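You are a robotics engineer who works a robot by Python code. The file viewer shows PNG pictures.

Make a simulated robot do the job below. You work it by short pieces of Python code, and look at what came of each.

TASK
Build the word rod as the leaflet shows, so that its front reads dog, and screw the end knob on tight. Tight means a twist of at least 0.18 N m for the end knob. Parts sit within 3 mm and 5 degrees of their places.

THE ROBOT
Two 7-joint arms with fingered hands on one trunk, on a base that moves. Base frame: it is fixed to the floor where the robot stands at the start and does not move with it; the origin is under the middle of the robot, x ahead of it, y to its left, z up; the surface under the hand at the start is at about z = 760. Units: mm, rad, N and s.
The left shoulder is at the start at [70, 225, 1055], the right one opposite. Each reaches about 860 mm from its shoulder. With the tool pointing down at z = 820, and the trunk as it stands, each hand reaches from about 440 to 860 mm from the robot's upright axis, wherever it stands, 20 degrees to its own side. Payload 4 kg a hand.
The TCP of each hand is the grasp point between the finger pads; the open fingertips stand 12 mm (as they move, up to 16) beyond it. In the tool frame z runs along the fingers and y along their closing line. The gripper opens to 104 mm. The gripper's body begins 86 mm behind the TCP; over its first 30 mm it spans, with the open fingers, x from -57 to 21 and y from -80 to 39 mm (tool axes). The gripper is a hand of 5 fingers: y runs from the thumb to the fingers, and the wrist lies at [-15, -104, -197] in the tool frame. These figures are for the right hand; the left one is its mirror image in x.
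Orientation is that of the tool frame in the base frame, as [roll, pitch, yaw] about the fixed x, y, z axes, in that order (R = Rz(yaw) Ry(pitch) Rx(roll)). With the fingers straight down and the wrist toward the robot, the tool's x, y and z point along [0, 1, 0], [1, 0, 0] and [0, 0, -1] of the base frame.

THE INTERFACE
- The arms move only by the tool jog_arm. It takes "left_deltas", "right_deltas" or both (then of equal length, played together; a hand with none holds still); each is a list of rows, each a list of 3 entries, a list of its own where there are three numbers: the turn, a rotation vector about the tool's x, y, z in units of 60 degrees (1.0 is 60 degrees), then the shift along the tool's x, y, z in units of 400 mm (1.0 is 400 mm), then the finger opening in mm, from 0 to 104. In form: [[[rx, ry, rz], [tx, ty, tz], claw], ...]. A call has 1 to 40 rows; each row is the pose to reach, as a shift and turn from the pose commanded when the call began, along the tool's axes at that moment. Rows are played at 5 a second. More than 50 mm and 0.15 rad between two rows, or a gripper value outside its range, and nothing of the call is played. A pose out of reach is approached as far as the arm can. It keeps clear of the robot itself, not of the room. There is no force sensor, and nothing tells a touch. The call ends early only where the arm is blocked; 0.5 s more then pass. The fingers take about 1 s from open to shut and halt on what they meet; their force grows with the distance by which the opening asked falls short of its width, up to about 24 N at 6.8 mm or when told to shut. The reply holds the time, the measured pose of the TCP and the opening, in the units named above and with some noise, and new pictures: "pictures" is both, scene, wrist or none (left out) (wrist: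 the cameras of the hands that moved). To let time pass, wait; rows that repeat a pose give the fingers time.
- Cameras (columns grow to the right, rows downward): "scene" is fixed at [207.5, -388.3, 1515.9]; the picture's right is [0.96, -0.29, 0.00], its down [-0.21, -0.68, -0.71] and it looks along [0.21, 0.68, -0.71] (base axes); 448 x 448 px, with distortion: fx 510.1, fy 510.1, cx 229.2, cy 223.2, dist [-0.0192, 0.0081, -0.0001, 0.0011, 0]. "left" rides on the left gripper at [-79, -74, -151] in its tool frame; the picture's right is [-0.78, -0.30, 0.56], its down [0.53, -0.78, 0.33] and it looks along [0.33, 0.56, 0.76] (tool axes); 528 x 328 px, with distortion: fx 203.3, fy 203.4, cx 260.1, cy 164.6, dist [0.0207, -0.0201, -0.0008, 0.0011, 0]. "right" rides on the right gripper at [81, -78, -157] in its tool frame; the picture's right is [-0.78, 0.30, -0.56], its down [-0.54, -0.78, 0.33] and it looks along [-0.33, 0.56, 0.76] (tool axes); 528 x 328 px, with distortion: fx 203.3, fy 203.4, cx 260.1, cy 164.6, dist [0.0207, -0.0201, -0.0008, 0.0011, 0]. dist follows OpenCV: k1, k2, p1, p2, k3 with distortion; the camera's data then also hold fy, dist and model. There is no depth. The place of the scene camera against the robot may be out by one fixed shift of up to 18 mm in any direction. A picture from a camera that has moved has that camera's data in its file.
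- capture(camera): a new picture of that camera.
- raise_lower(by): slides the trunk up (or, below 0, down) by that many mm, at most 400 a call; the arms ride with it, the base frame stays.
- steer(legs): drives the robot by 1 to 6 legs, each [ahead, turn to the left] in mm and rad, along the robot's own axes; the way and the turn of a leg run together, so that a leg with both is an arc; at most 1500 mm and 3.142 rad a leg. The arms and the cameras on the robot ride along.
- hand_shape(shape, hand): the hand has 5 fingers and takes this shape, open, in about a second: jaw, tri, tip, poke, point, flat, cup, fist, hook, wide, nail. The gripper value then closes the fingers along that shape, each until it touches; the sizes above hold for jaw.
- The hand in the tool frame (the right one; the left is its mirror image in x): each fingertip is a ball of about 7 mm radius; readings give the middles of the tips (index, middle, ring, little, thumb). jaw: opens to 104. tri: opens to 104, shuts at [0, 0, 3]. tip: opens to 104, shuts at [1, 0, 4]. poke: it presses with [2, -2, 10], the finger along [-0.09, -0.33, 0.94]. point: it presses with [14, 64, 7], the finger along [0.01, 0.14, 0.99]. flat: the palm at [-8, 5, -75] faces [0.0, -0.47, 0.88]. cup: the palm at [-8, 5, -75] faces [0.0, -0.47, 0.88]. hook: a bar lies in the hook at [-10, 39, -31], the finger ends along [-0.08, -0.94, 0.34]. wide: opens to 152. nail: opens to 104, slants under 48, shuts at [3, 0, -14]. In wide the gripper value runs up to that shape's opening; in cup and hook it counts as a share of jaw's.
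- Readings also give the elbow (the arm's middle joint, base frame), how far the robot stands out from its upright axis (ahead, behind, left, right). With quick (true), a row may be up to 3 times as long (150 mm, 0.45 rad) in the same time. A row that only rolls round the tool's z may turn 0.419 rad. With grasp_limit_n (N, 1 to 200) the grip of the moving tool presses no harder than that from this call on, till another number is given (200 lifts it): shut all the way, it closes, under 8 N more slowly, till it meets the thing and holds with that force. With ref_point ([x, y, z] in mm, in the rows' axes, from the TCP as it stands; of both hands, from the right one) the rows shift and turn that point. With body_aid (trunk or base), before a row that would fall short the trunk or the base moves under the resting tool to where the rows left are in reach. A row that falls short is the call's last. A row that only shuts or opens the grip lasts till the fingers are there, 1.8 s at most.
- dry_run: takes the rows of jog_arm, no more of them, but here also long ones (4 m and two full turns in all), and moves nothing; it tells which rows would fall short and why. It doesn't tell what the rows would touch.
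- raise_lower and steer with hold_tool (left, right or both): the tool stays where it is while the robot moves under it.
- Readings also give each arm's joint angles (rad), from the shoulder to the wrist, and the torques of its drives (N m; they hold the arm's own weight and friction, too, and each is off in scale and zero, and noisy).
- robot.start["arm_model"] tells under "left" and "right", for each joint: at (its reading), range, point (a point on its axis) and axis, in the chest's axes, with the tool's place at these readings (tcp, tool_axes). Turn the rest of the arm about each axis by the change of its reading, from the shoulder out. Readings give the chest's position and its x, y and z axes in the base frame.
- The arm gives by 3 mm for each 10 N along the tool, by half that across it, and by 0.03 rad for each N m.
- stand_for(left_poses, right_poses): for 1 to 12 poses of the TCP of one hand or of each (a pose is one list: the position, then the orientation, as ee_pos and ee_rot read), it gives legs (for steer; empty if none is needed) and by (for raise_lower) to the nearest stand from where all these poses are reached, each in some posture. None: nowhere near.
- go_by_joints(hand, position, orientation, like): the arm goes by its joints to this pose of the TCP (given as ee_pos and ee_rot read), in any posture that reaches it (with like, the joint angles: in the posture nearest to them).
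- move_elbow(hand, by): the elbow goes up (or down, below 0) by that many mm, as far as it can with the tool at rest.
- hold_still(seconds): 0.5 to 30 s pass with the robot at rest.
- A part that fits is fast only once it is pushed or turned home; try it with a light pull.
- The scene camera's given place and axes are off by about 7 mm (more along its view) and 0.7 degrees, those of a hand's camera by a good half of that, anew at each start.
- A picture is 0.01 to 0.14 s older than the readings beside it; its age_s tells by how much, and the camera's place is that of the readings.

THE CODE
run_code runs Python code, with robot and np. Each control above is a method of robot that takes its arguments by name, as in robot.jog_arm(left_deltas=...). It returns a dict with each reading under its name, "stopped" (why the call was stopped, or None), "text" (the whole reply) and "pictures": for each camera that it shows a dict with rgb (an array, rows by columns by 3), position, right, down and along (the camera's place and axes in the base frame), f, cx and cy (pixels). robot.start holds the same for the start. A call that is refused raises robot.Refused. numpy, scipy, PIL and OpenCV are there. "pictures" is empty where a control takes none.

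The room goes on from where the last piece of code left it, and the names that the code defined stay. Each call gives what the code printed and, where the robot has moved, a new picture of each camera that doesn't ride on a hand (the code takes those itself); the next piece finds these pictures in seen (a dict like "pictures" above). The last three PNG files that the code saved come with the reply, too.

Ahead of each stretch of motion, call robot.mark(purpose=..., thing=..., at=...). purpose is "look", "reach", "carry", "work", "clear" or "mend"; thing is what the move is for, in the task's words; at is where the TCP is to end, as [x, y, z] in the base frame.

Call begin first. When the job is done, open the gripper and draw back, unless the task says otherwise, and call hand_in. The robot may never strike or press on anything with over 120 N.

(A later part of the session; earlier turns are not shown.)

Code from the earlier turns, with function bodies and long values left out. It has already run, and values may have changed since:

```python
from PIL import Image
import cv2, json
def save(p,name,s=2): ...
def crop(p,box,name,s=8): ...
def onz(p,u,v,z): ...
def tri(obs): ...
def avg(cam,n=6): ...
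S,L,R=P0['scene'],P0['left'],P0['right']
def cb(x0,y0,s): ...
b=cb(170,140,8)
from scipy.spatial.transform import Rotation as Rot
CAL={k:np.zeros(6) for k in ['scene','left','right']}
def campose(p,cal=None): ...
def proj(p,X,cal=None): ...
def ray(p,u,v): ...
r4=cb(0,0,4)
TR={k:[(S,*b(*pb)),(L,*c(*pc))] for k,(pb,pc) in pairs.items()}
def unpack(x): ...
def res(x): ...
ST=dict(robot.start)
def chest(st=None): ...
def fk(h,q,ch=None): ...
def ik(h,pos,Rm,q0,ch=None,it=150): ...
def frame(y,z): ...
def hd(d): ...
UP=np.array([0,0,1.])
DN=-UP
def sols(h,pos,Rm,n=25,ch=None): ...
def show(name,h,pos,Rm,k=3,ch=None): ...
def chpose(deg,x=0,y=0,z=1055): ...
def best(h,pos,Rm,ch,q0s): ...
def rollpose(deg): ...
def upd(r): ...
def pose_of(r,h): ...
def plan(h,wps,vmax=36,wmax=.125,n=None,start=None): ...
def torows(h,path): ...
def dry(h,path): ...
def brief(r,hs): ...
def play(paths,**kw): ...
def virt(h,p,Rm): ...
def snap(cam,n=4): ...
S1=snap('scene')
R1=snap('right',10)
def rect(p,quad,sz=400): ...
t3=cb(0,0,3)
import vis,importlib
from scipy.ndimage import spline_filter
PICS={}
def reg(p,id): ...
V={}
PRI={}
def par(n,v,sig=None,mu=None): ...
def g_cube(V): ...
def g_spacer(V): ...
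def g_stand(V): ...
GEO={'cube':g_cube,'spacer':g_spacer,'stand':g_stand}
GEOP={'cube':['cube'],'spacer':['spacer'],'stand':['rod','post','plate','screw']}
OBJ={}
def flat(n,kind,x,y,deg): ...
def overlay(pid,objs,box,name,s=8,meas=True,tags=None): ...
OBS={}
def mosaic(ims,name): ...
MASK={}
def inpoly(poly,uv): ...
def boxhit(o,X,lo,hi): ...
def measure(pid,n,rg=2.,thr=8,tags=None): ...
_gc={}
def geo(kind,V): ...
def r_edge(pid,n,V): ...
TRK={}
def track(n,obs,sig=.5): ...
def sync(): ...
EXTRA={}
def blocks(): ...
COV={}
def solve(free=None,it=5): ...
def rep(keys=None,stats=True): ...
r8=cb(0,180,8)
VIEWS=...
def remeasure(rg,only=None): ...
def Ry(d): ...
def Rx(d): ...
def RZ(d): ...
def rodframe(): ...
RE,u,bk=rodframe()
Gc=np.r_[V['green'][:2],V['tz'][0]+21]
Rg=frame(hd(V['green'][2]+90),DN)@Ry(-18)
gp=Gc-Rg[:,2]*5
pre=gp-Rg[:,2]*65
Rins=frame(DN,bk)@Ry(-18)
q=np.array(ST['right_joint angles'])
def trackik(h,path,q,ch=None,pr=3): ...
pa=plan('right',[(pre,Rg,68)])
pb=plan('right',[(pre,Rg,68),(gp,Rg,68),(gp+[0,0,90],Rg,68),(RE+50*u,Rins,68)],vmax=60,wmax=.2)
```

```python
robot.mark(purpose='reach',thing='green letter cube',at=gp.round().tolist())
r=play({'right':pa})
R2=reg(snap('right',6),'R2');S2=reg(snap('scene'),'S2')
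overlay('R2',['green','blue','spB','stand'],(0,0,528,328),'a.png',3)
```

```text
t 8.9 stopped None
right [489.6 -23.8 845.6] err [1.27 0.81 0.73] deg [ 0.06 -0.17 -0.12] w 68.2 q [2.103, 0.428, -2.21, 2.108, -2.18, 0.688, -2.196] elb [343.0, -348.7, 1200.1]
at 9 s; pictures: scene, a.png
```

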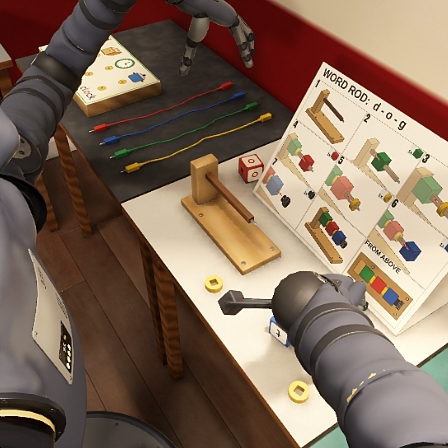

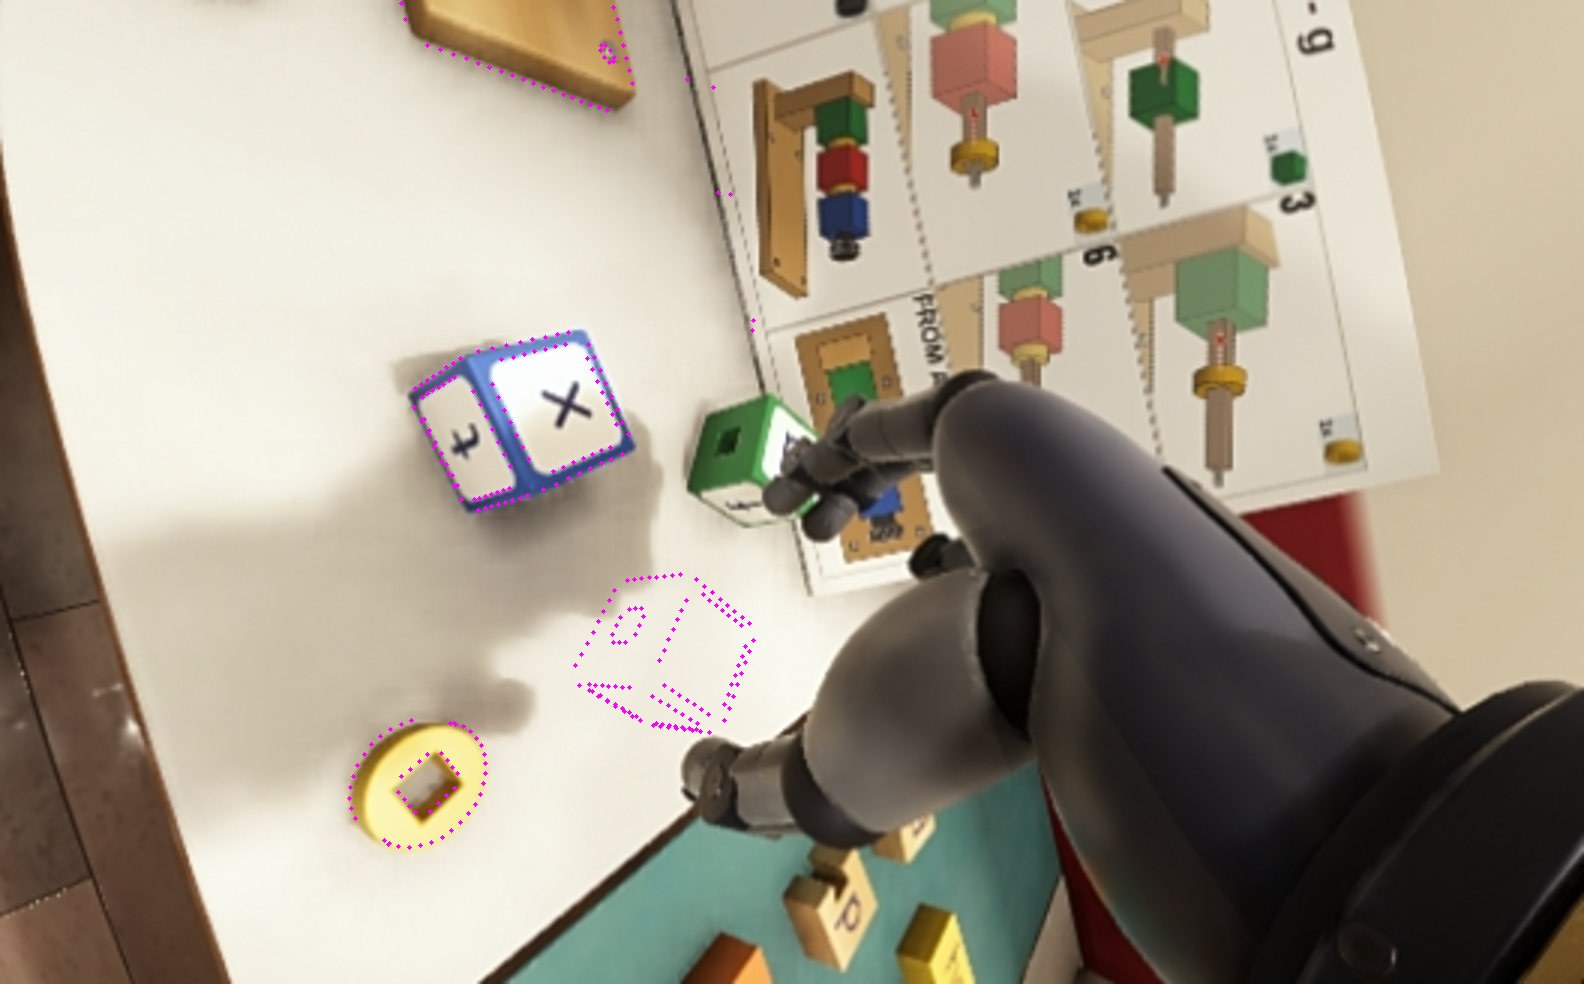

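```python
print(r['text'])
crop(R2,(215,115,300,195),'b.png',12)
print([onz(R2,*t3(*q),z) for q,z in[((770,394),799),((755,487),799),((715,410),757),((687,482),757),((748,527),757)]])
L2=reg(snap('left'),'L2');save(L2,'c.png',2)
crop(S2,(200,250,448,448),'a.png',5)
```

```text
time_s: 8.9
left_ee_pos: [441.0, 423.7, 1049.9]
left_ee_rot: [-3.141, 0.0, 1.57]
left_gripper_width: 103.7
left_shape: jaw
left_fingertips: [[-5.8, 58.0, 2.1], [10.9, 59.3, 3.8], [27.7, 59.9, 0.3], [43.1, 56.5, -19.3], [-0.3, -59.1, 2.4]]
left_joint angles: [0.953, 1.269, -0.115, 1.95, 1.37, -1.861, 0.414]
left_joint torques: [8.63, 7.09, 5.23, -0.5, -0.26, 0.72, -0.04]
left_elbow: [163.6, 539.1, 1013.4]
right_ee_pos: [489.6, -23.8, 845.6]
right_ee_rot: [3.139, 0.316, 2.565]
right_gripper_width: 68.2
right_shape: tri
right_fingertips: [[7.8, 42.4, 3.8], [-8.5, 41.6, 4.1], [-24.9, -6.4, -54.5], [-35.9, -8.4, -62.2], [-0.9, -43.3, 2.7]]
right_joint angles: [2.103, 0.428, -2.21, 2.108, -2.18, 0.688, -2.196]
right_joint torques: [15.54, 0.36, 6.23, -2.0, -0.45, -0.15, 0.1]
right_elbow: [343.0, -348.7, 1200.1]
right joints allow a turn about the tool's z of: [5.76, -0.175]
trunk travel left (down, up): [-550.0, 390.0]
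robot x, y, heading: [-0.3, 0.3, 0.004]
stands out: [535.0, 270.0, 613.0, 421.0]
chest position: [0.9, 1.3, 1054.0]
chest axes: [[1.0, 0.0, 0.0], [0.0, 1.0, -0.0003], [0.0, 0.0003, 1.0]]
[array([551.92,  70.28, 799.  ]), array([538.54,  27.09, 799.  ]), array([559.19,  74.8 , 757.  ]), array([538.99,  36.3 , 757.  ]), array([578.82,  17.36, 757.  ])]
at 9 s; pictures: b.png, c.png, a.png
```

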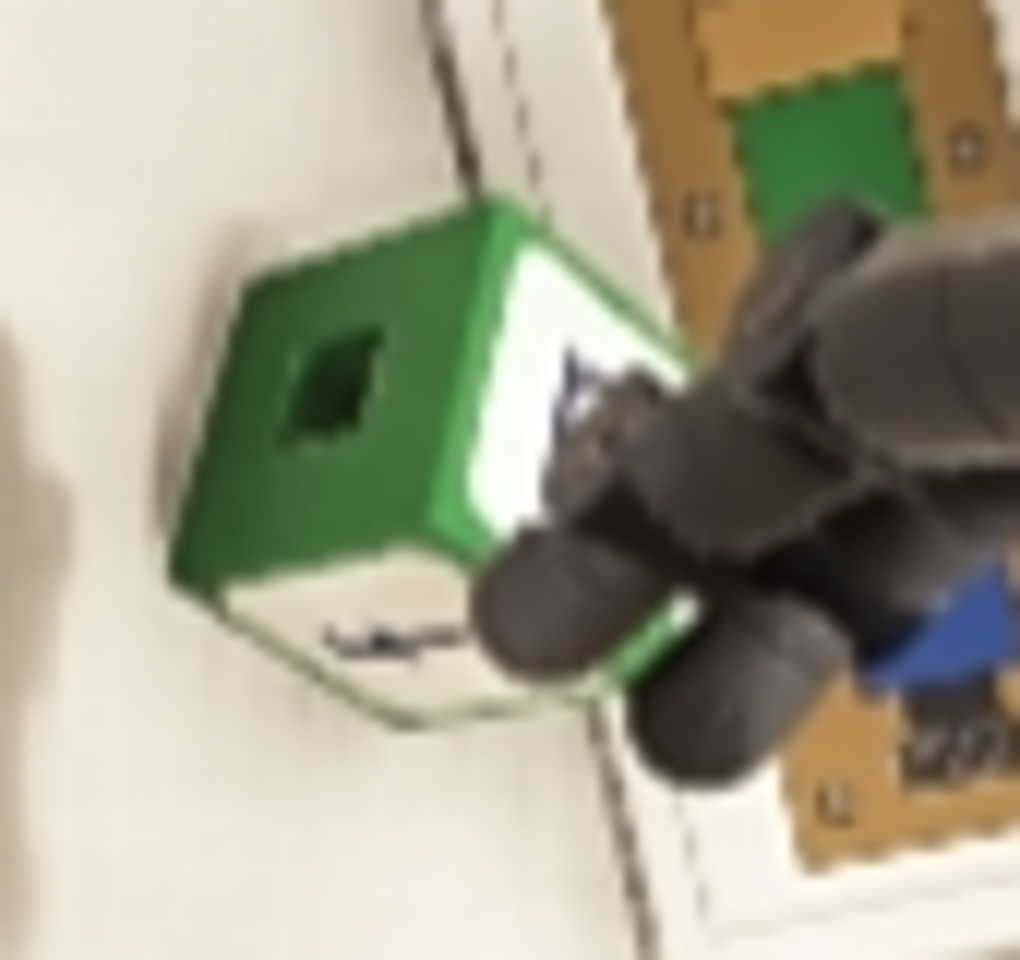

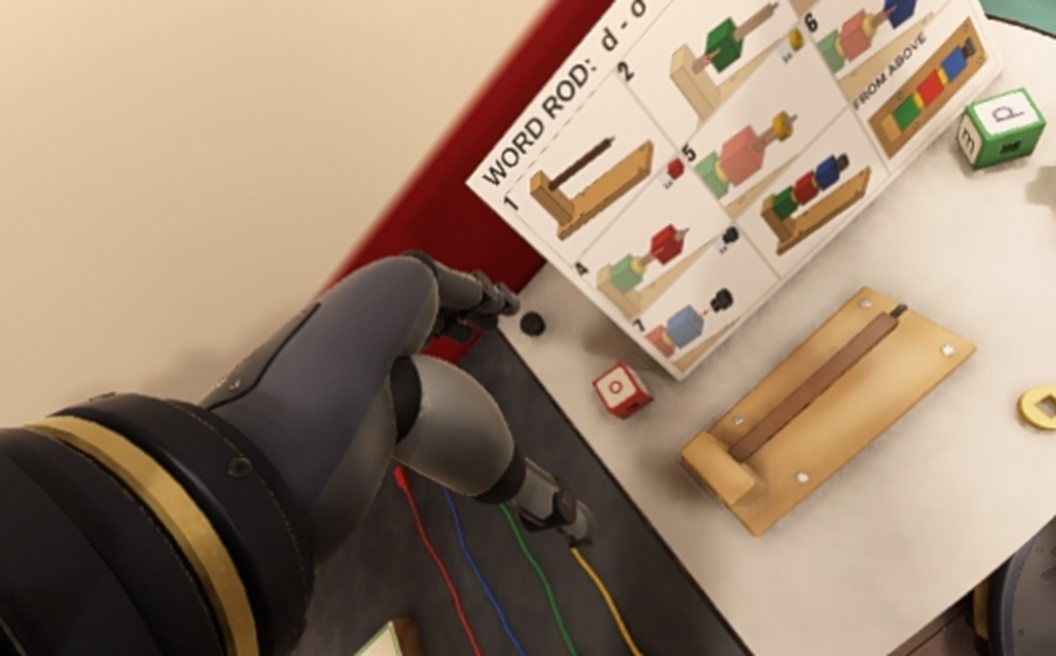

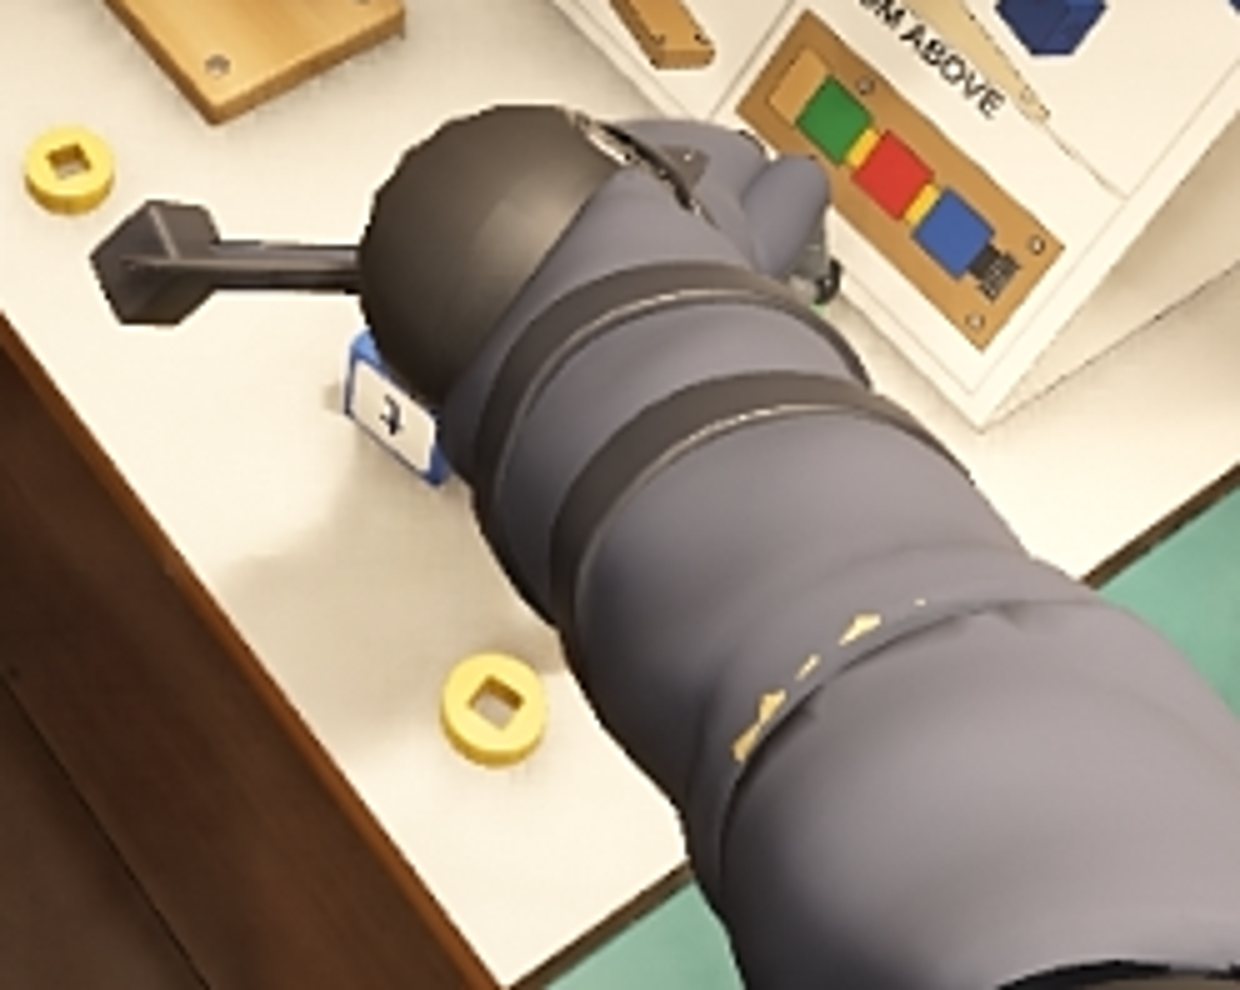

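```python
flat('green2','cube',567,42,-24)
def handmask(f): return [f(*q) for q in[(755,490),(775,445),(840,390),(930,370),(1000,360),(1584,670),(1584,984),(1150,984),(1020,770),(870,850),(690,835),(672,770),(700,728),(790,720),(830,640),(900,585),(895,530),(820,550)]]
MASK['R2']=[handmask(t3)];MASK['R1']=[handmask(t3)]
VIEWS['R2']=['green2','blue','spB','stand'];VIEWS['L2']=['green2','stand']
def align(pid,n,pairs_,free):
    EXTRA['al']=((lambda V:np.concatenate([(pj(PICS[pid],OBJ[n][1](V,PICS[pid])[0]+OBJ[n][1](V,PICS[pid])[1]@np.array(x,float),V)[0]-q)/.3 for x,q in pairs_])),free)
    sv={k:OBS.pop(k) for k in list(OBS) if k[1]==n};solve(free,6);EXTRA.pop('al');OBS.update(sv)
g12=cb(215,115,12)
align('R2','green2',[((-21,21,21),g12(497,195)),((-21,21,-21),g12(248,292)),((-21,-21,-21),g12(166,578)),((21,-21,-21),g12(400,730)),((-21,0,0),g12(331,388))],['green2'])
print(V['green2'])
for n,q in {'n6':(1098,255),'sp5':(975,156),'above TL':(884,313),'above BL':(795,336),'leaf BR':(809,597)}.items(): TRK[n][0].append(('R2',*t3(*q)))
track('leaf TR',[('R0',*r4(917,372)),('R2',*t3(1441,470))],.6)
track('n3',[('R0',*r4(526,289)),('R2',*t3(1297,203))],.6)
for rg in(3,2,1.5,1.2): remeasure(rg,None if rg<2 else ['R2','L2']);solve(it=3)
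rep()
for n in['leaf TL','leaf BL','leaf BR','leaf TR']: print(n,V['pt_'+n])
mosaic([overlay('R2',['green2','blue','spB','stand'],(110,100,290,290),None,5),overlay('L2',['green2'],(465,30,528,100),None,10)],'a.png')
```

```text
[564.58  43.66 -21.36]
cal_scene [-12.3   13.16  -3.58   0.19   2.7   29.1 ] +- [1.04 2.36 2.1  1.81 1.47 1.47]
cal_left [ 5.32  3.73 -3.05 -0.89  5.38 -9.27] +- [1.86 1.62 2.21 1.37 0.96 1.2 ]
cal_right [-7.35 -2.92  2.13 -0.23 -1.29 16.83] +- [1.85 1.25 1.85 0.99 0.52 0.85]
bias_scene [0.04] +- [0.06]
bias_left [0.1] +- [0.09]
bias_right [0.05] +- [0.08]
tz [756.12] +- [1.18]
cube [20.96 17.16  6.41  1.88 20.94 17.2 ] +- [0.05 0.06 0.12 0.18 0.06 0.05]
spacer [16.05 10.96  6.65  0.64] +- [0.07 0.2  0.05 0.22]
rod [  5.99   0.89 149.34   2.54  11.73] +- [0.05 0.25 0.93 0.14 0.4 ]
post [23.34 24.63 27.55  1.08] +- [0.86 0.24 0.48 0.64]
plate [-187.67   42.11   45.1   -72.72    1.36   13.71] +- [0.53 0.4  0.19 0.34 0.57 0.51]
screw [-122.34   27.19   32.81    3.3 ] +- [0.46 0.38 0.14 0.09]
green [507.11 -36.71 -32.85] +- [0.15 0.1  0.26]
blue [451.07  42.73 -62.42] +- [0.21 0.25 0.2 ]
red [526.52 440.53   5.37] +- [1.25 0.78 0.4 ]
spA [363.05 171.17   6.98] +- [0.57 0.58 2.03]
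spB [429.   -63.98 -55.3 ] +- [0.24 0.29 1.01]
stand [450.95 229.19 843.57 -74.09] +- [0.69 0.58 1.24 0.16]
green2 [563.53  43.14 -21.59] +- [0.3  0.18 0.27]
{'S0/stand': (233, 0.08), 'S0/red': (96, 0.12), 'S0/spA': (53, 0.1), 'S0/green': (88, 0.11), 'S0/blue': (116, 0.1), 'S0/spB': (53, 0.13), 'L0/stand': (208, 0.09), 'L0/red': (88, 0.1), 'L0/spA': (27, 0.12), 'R0/green': (44, 0.16), 'R0/blue': (44, 0.1), 'R0/spB': (48, 0.21), 'R1/green': (88, 0.11), 'R1/blue': (71, 0.17), 'R1/spB': (22, 0.26), 'R2/green2': (77, 0.16), 'R2/blue': (104, 0.16), 'R2/spB': (52, 0.15), 'R2/stand': (38, 0.18), 'L2/green2': (116, 0.13), 'L2/stand': (208, 0.09)}
leaf TL [ 654.27  424.45 1019.78]
leaf BL [511.4  382.69 762.15]
leaf BR [622.25 -20.5  758.42]
leaf TR [ 765.24   19.92 1021.25]
at 9 s; pictures: a.png
```

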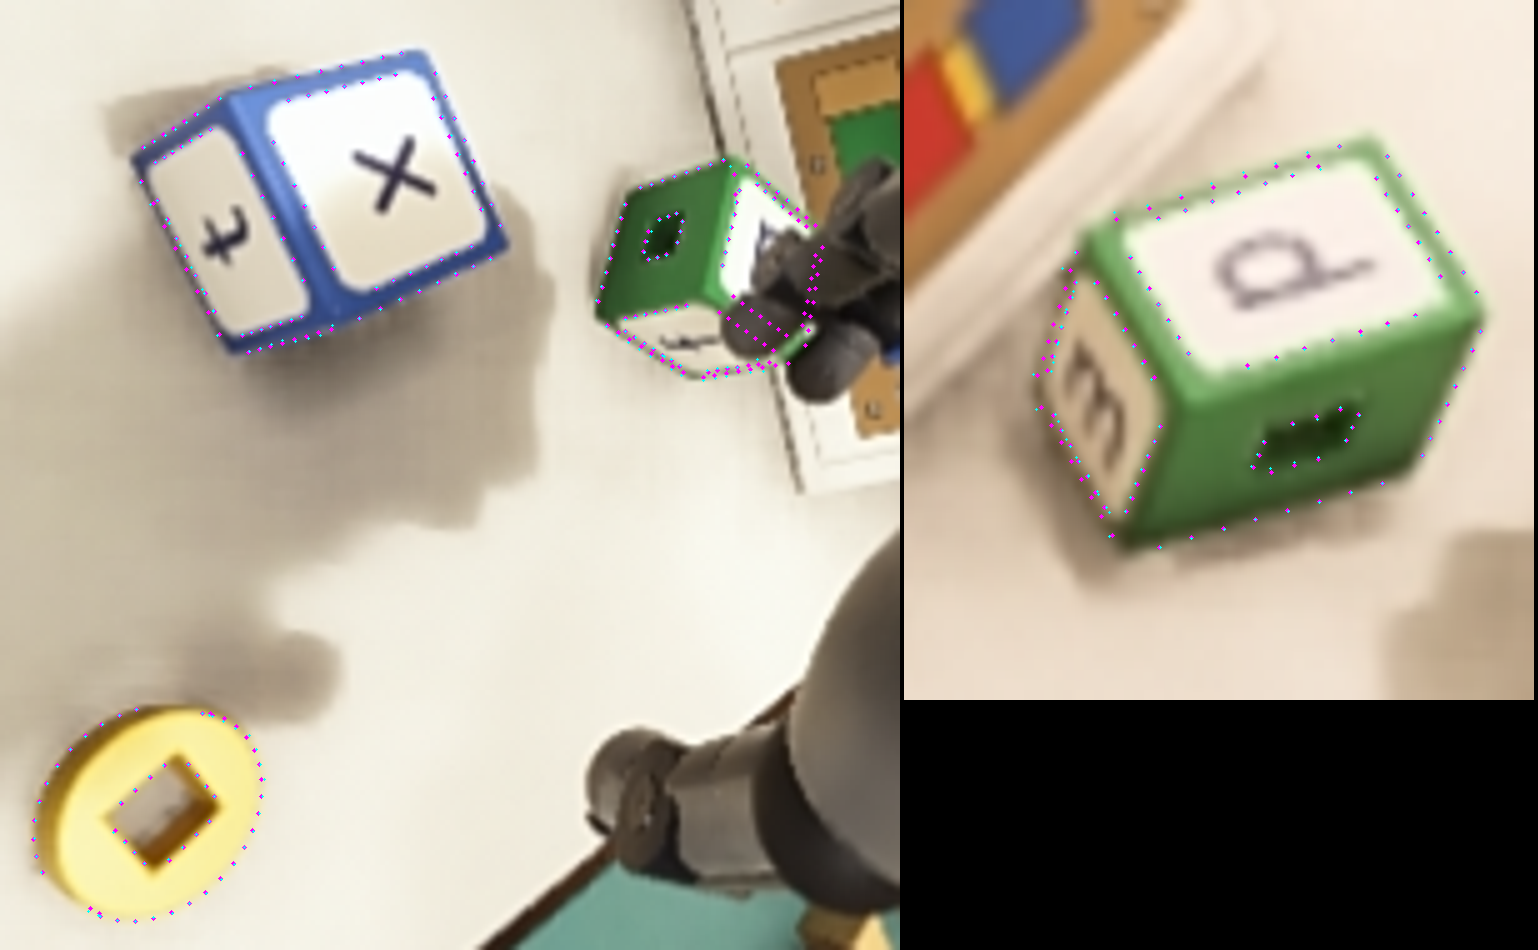

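```python
NOM={'right':(np.array([81,-78,-157.]),None),'left':(np.array([-79,-74,-151.]),None)}
def estmount(h):
    ts=[];Ms=[]
    for p in PICS.values():
        if p['cam']==h and 'tool' in p: t,Rm=p['tool'];ts.append(Rm.T@(p['position']-t));Ms.append(Rm.T@p['M'])
    return np.array(ts),Rot.from_matrix(np.array(Ms))
R['tool']=pose_of(robot.start,'right');L['tool']=pose_of(robot.start,'left')
for h in NOM:
    ts,Ms=estmount(h);print(h,ts,(Ms*Ms.mean().inv()).as_rotvec()*1e3);NOM[h]=(NOM[h][0],Ms.mean().as_matrix())
def toolof(p):
    t,M=NOM[p['cam']];Rm=p['M']@M.T;return p['position']-Rm@t,Rm
t,Rm=toolof(R2);tips=np.array(ST['right_fingertips'])@Rm.T+t
im=np.array(Image.fromarray(R2['rgb']).crop((210,130,340,290)).resize((130*8,160*8),Image.BICUBIC))
V0=dict(V);V0['cal_right']=np.zeros(6)
for VV,col in((V,(255,0,255)),(V0,(0,255,255))):
    o,M=camp(R2,VV)
    for X in tips:
        q=pj(R2,X,VV)[0];cv2.circle(im,(int((q[0]-210+.5)*8),int((q[1]-130+.5)*8)),int(8*7*203/((X-o)@M[:,2])),col,1)
Image.fromarray(im).save('a.png')
```

```text
right [[  79.88  -78.26 -157.53]
 [  81.85  -78.56 -156.04]
 [  80.78  -78.18 -157.92]] [[-1.78  1.31 -0.65]
 [ 1.39 -0.29  1.63]
 [ 0.4  -1.02 -0.99]]
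left [[ -81.16  -73.13 -153.26]
 [ -81.26  -73.03 -153.26]] [[ 0.02  0.13  0.04]
 [-0.02 -0.13 -0.04]]
at 9 s; pictures: a.png
```

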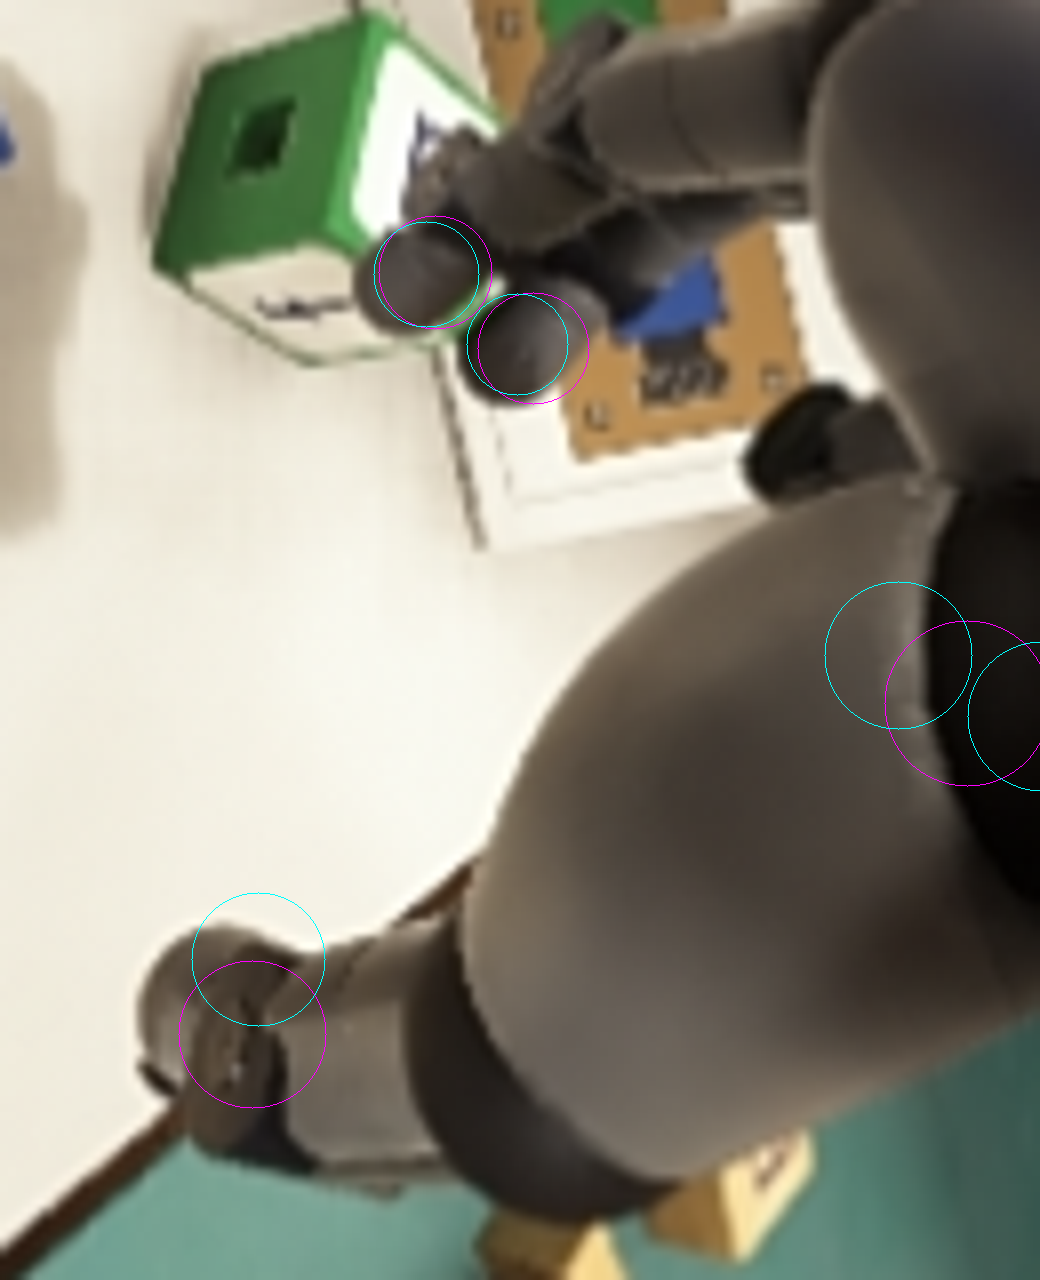

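```python
for pid in['R0','R1','R2','L0','L2']: par('pp_'+pid,np.zeros(6),[1.5,1.5,1.5,.8,.8,.8])
PRI['tz']=(np.array([760.]),np.array([3.]))
for rg in(1.5,1.2): remeasure(rg);solve(it=3)
rep()
LB=[V['pt_'+n] for n in['leaf BL','leaf BR','leaf TL','leaf TR']]
ln=np.cross(LB[1]-LB[0],LB[2]-LB[0]);ln/=np.linalg.norm(ln);ln*=-np.sign(ln[0]);print(ln)
def dleaf(X): return (np.atleast_2d(X)-LB[1])@ln
Gc=np.r_[V['green2'][:2],V['tz'][0]+21]
Rg=frame(hd(V['green2'][2]+90),DN)@Ry(-18)
gp=Gc-Rg[:,2]*6+hd(V['green2'][2]+180)*0
loc=np.array([[8,38,6],[-8.5,38,6],[-8.5,52,-30],[-27,45,-45],[-45,35,-55],[-58,20,-70],[-58,39,-86],[-30,25,-25],[-48,15,-35]])
print(dleaf(loc@Rg.T+gp))
```

```text
cal_scene [-11.77  11.31  -4.77   1.18   1.37  26.93] +- [1.16 2.54 2.3  2.09 1.82 2.8 ]
cal_left [  3.55   2.06  -3.47  -1.59   4.41 -12.38] +- [2.26 1.98 2.57 1.88 1.44 2.09]
cal_right [-3.9  -3.89  2.01  1.87 -0.97 14.16] +- [2.34 1.63 2.27 1.36 0.87 1.7 ]
bias_scene [0.02] +- [0.06]
bias_left [0.06] +- [0.09]
bias_right [0.01] +- [0.09]
tz [759.17] +- [2.04]
cube [20.97 17.15  6.43  1.77 20.9  17.17] +- [0.08 0.08 0.12 0.18 0.09 0.07]
spacer [16.06 10.76  6.66  0.6 ] +- [0.08 0.22 0.06 0.22]
rod [  6.     0.89 149.42   2.56  11.69] +- [0.06 0.25 1.04 0.14 0.4 ]
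post [23.2  24.64 27.53  1.04] +- [0.87 0.26 0.49 0.64]
plate [-187.76   41.94   45.1   -72.72    1.26   13.63] +- [0.79 0.42 0.24 0.42 0.57 0.51]
screw [-122.42   27.05   32.79    3.28] +- [0.6  0.39 0.17 0.09]
green [506.78 -36.75 -32.85] +- [0.68 0.61 0.27]
blue [450.59  42.55 -62.21] +- [0.75 0.68 0.22]
red [525.24 440.53   5.48] +- [1.55 1.73 0.41]
spA [362.41 170.98   7.13] +- [1.06 1.03 2.02]
spB [428.79 -64.04 -55.25] +- [0.76 0.68 1.  ]
stand [450.13 228.95 846.66 -74.  ] +- [1.06 1.13 1.98 0.17]
green2 [562.88  43.16 -21.59] +- [0.77 0.69 0.28]
pp_R0 [ 0.25  0.04 -0.58 -0.4  -0.12 -0.52] +- [1.26 1.26 1.09 0.65 0.66 0.69]
pp_R1 [ 0.75 -0.17  1.02  0.19 -0.22  1.04] +- [1.33 1.34 1.15 0.75 0.76 0.56]
pp_R2 [ 0.35 -0.49 -0.5   0.53  0.12 -0.52] +- [1.24 1.3  1.09 0.72 0.72 0.63]
pp_L0 [-0.11 -0.07  0.34 -0.12  0.05 -0.23] +- [1.25 1.22 1.14 0.61 0.64 0.62]
pp_L2 [-0.3  -0.18 -0.34 -0.21  0.13  0.35] +- [1.24 1.23 1.14 0.61 0.63 0.62]
{'S0/stand': (233, 0.09), 'S0/red': (96, 0.11), 'S0/spA': (53, 0.11), 'S0/green': (88, 0.12), 'S0/blue': (116, 0.1), 'S0/spB': (53, 0.13), 'L0/stand': (208, 0.1), 'L0/red': (88, 0.1), 'L0/spA': (27, 0.1), 'R0/green': (44, 0.14), 'R0/blue': (44, 0.11), 'R0/spB': (48, 0.21), 'R1/green': (88, 0.12), 'R1/blue': (71, 0.17), 'R1/spB': (22, 0.19), 'R2/green2': (77, 0.16), 'R2/blue': (104, 0.14), 'R2/spB': (52, 0.13), 'R2/stand': (38, 0.19), 'L2/green2': (116, 0.14), 'L2/stand': (208, 0.09)}
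[-0.83 -0.24  0.5 ]
[28.09 19.85 37.23 42.   45.15 56.88 57.87 37.28 40.44]
at 9 s; pictures: none, as the robot has not moved
```

```python
robot.mark(purpose='reach',thing='green letter cube',at=gp.round().tolist())
pa=plan('right',[(gp-Rg[:,2]*62+np.array([-12,-10,0]),Rg,66),(gp-Rg[:,2]*38,Rg,66)],vmax=28)
r=play({'right':pa})
def shot(cam,id,n=5):
    p=reg(snap(cam,n),id)
    if cam!='scene': par('pp_'+id,np.zeros(6),[1.5,1.5,1.5,.8,.8,.8])
    return p
R3=shot('right','R3')
overlay('R3',['green2','blue','spB','stand'],(0,0,528,328),'a.png',3);
```

```text
t 10.5 stopped None
right [551.7  47.8 822.4] err [ 1.47 -0.36  0.38] deg [ 0.13 -0.04 -0.12] w 66.2 q [1.976, 0.222, -2.201, 1.731, -1.922, 0.466, -2.604] elb [373.5, -282.1, 1171.6]
at 11 s; pictures: scene, a.png
```

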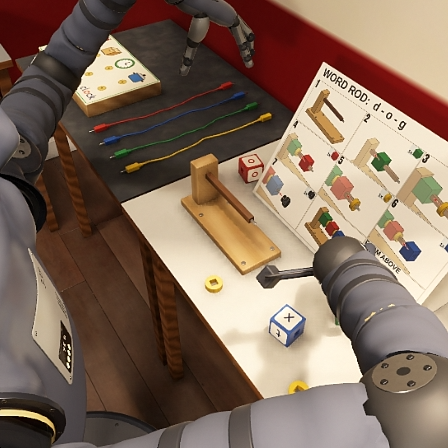

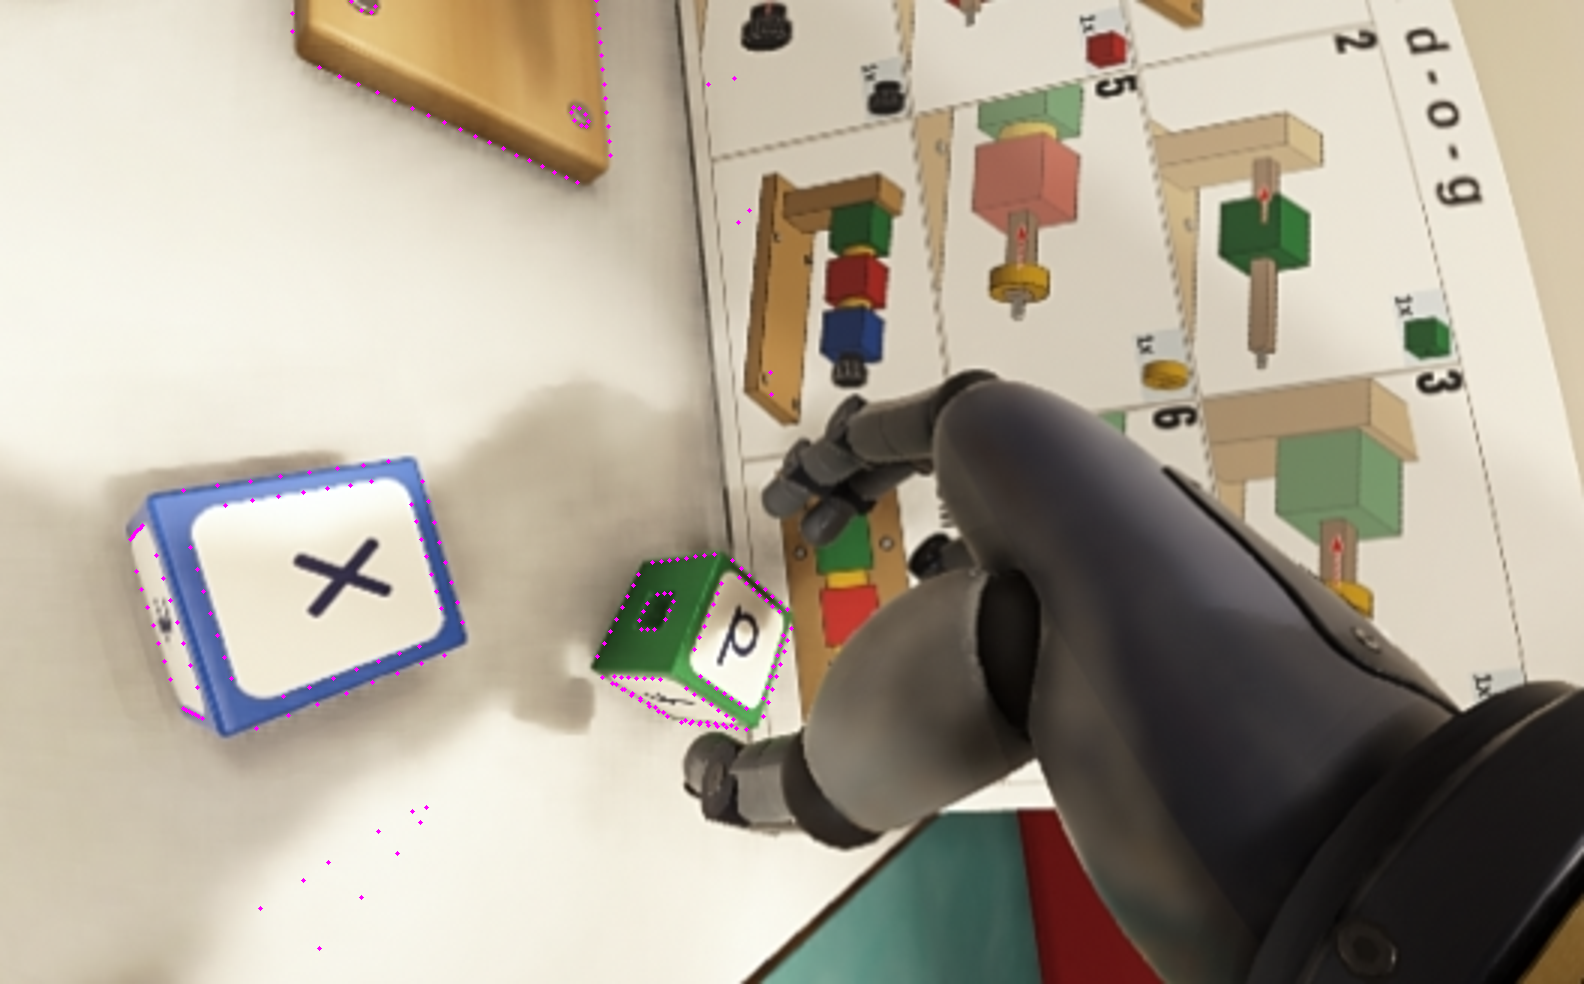

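```python
_pix=vis.pix
def pix2(p,Xc):
    uv=_pix(p,Xc);bad=((Xc[:,0]**2+Xc[:,1]**2)>3.0*Xc[:,2]**2)|(Xc[:,2]<=0);uv[bad]=-500;return uv
vis.pix=pix2;pix=pix2
MASK['R3']=[handmask(t3)];VIEWS['R3']=['green2','blue','stand']
for n,q in {'n6':(1174,418),'sp5':(1020,283),'n3':(1440,382),'n2':(1356,42),'n5':(1115,86),'red1x':(1106,49)}.items(): TRK[n][0].append(('R3',*t3(*q)))
for rg in(2,1.2): remeasure(rg,['R3']);solve(it=3)
rep(['cal_right','tz','green2','stand','pp_R3'],False)
Gc=np.r_[V['green2'][:2],V['tz'][0]+21];gp=Gc-Rg[:,2]*6
r=play({'right':plan('right',[(gp,Rg,66)],vmax=18)+[(gp,Rg,0)]})
print(r['right_fingertips'])
R4=shot('right','R4');crop(R4,(170,110,370,300),'a.png',5)
```

```text
cal_right [-3.52 -4.45  1.76  2.01 -1.   13.66] +- [2.24 1.4  2.15 1.33 0.77 1.6 ]
tz [758.78] +- [2.]
green2 [562.97  43.33 -21.44] +- [0.67 0.57 0.23]
stand [450.02 229.31 846.36 -73.97] +- [0.96 0.97 1.96 0.17]
pp_R3 [-0.2   0.39  0.09 -0.16 -0.19  0.52] +- [1.11 1.15 0.94 0.57 0.57 0.53]
t 13.5 stopped None
right [560.6  43.2 785.6] err [-0.64 -0.81  0.12] deg [ 0.13 -0.04 -0.12] w 32.9 q [1.885, 0.222, -2.215, 1.684, -2.03, 0.449, -2.569] elb [382.1, -284.1, 1142.3]
[[8.2, 24.2, 3.6], [-9.0, 25.3, 3.9], [-25.0, -6.9, -60.0], [-36.6, -8.1, -66.6], [-0.5, -27.7, 2.8]]
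at 14 s; pictures: scene, a.png
```

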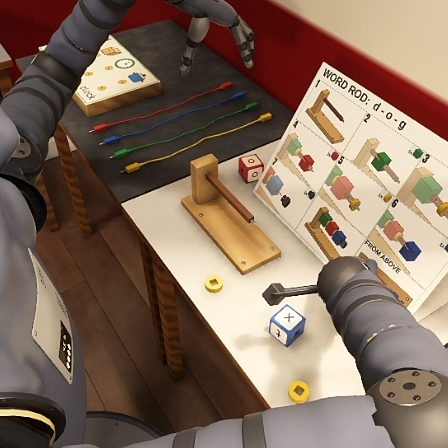

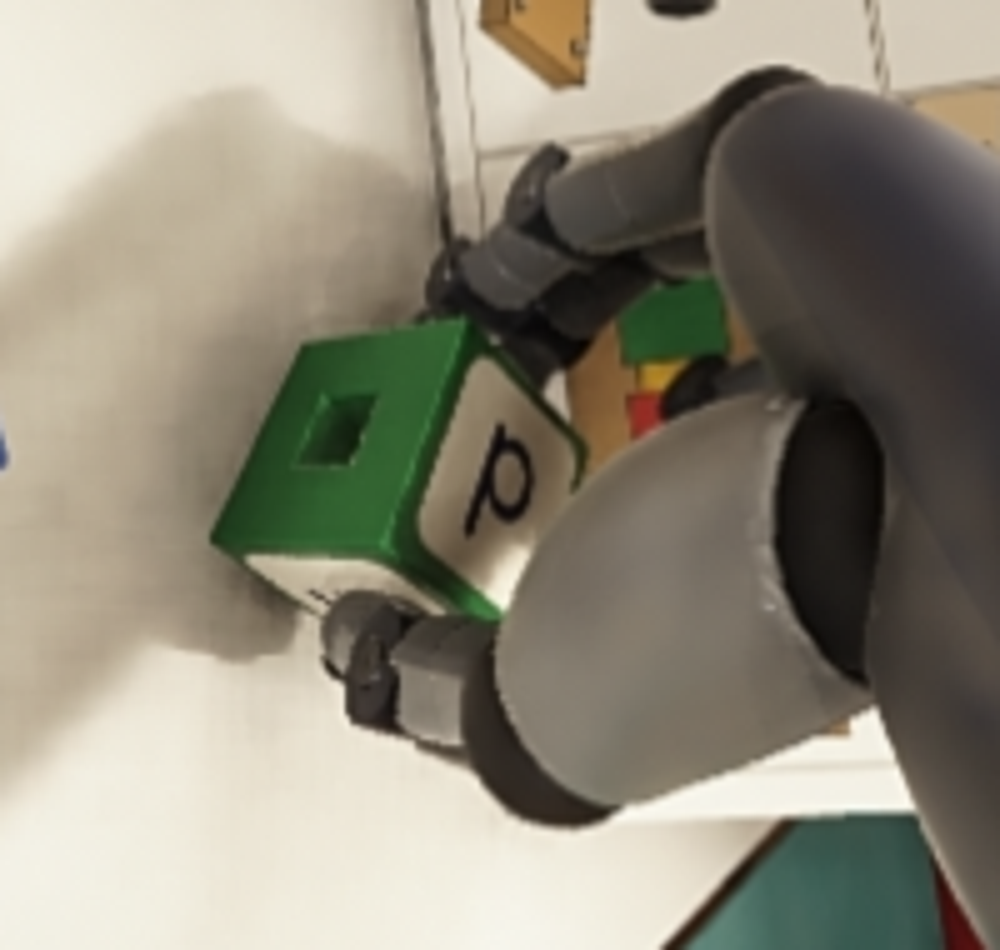

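```python
RE,u,bk=rodframe()
robot.mark(purpose='carry',thing='green letter cube',at=(RE-129*u).round().tolist())
r=play({'right':plan('right',[(gp+np.array([-10,0,30]),Rg,0),(np.array([505,85,885.]),Rg,0)],vmax=32)})
R5=shot('right','R5')
r=upd(robot.steer(legs=[[0,0.436]],hold_tool='both'));print(r['text'])
R6=shot('right','R6');S6=shot('scene','S6');L6=shot('left','L6')
save(R6,'a.png',2)
Rins=frame(DN,bk)@Ry(-18)
pa=plan('right',[(RE+62*u+UP*25,Rins,0)]);dry('right',pa);trackik('right',pa,np.array(ST['right_joint angles']),pr=2)
```

```text
t 15.2 stopped None
right [503.6  85.3 886.5] err [-1.4  0.3  1.5] deg [ 0.09 -0.15 -0.18] w 32.7 q [2.079, 0.195, -2.049, 1.834, -1.833, 0.63, -2.555] elb [361.6, -273.0, 1206.0]
time_s: 19.7
left_ee_pos: [444.3, 419.3, 1051.0]
left_ee_rot: [-3.137, -0.001, 1.563]
left_gripper_width: 103.7
left_shape: jaw
left_fingertips: [[-5.8, 58.0, 2.1], [10.9, 59.3, 3.8], [27.7, 59.9, 0.3], [43.1, 56.5, -19.3], [-0.3, -59.1, 2.4]]
left_joint angles: [1.365, 0.59, -0.588, 1.651, 1.124, -1.836, 0.297]
left_joint torques: [15.63, 1.48, 5.46, 1.52, -0.17, 0.79, -0.03]
left_elbow: [150.7, 511.2, 1015.0]
right_ee_pos: [504.8, 84.5, 886.8]
right_ee_rot: [-3.139, 0.313, 2.764]
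right_gripper_width: 32.6
right_shape: tri
right_fingertips: [[9.3, 23.0, 4.0], [-9.5, 23.3, 4.0], [-24.6, -4.4, -64.9], [-36.7, -5.6, -70.8], [-0.5, -27.7, 2.8]]
right_joint angles: [2.22, 0.752, -2.238, 2.218, -2.044, 0.815, -2.327]
right_joint torques: [13.39, -3.0, 6.58, -2.6, -0.54, -0.18, 0.05]
right_elbow: [435.6, -285.0, 1200.3]
trunk travel left (down, up): [-551.0, 389.0]
robot x, y, heading: [1.6, 0.7, 0.427]
stands out: [658.0, 270.0, 480.0, 516.0]
chest position: [0.1, -0.3, 1055.6]
chest axes: [[0.9089, 0.417, -0.0002], [-0.417, 0.9089, -0.0002], [0.0001, 0.0003, 1.0]]
right hand would fall short: row 19, 20, 21, 22, 23 (row 19: joint 3, 7 at its end (1 is at the shoulder); short by 3.0 mm and 0.122 rad; another posture of the arm reaches the last pose; with body_aid the robot looks for a place from which the rows are in reach)
right fingertips at the last pose, as now bent (base frame): [[475.0, 163.0, 850.0], [466.0, 177.0, 849.0], [398.0, 152.0, 877.0], [387.0, 159.0, 879.0], [470.0, 170.0, 900.0]]
0 [ 2.22  0.73 -2.24  2.22 -2.06  0.82 -2.33] 0.000 [ 437. -278. 1199.] [ 422.    7. 1077.]
2 [ 2.23  0.65 -2.25  2.22 -2.08  0.84 -2.44] 0.000 [ 438. -253. 1213.] [ 409.   24. 1075.]
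4 [ 2.25  0.55 -2.27  2.22 -2.1   0.86 -2.55] 0.000 [ 436. -223. 1228.] [ 393.   42. 1071.]
6 [ 2.27  0.45 -2.29  2.23 -2.13  0.88 -2.67] 0.000 [ 431. -193. 1241.] [ 376.   56. 1063.]
8 [ 2.28  0.35 -2.32  2.24 -2.17  0.91 -2.78] 0.000 [ 424. -163. 1251.] [ 359.   68. 1054.]
10 [ 2.3   0.25 -2.34  2.25 -2.22  0.92 -2.88] 0.000 [ 414. -134. 1260.] [ 343.   76. 1042.]
12 [ 2.32  0.15 -2.39  2.26 -2.27  0.93 -2.97] 0.000 [ 399. -103. 1269.] [ 328.   81. 1030.]
14 [ 2.41 -0.03 -2.48  2.27 -2.35  0.86 -2.97] 0.000 [ 360.  -59. 1289.] [ 316.   83. 1017.]
16 [ 2.46 -0.19 -2.54  2.29 -2.43  0.84 -2.97] 0.018 [ 322.  -19. 1296.] [ 301.   83. 1003.]
18 [ 2.55 -0.37 -2.54  2.32 -2.45  0.83 -2.97] 0.078 [ 269.   19. 1298.] [277.  85. 995.]
20 [ 2.61 -0.37 -2.54  2.42 -2.62  0.85 -2.97] 0.182 [ 255.   12. 1309.] [ 267.   58. 1002.]
22 [ 2.68 -0.37 -2.54  2.46 -2.7   0.81 -2.97] 0.244 [ 239.    5. 1320.] [ 265.   50. 1014.]
at 20 s; pictures: scene, a.png
```

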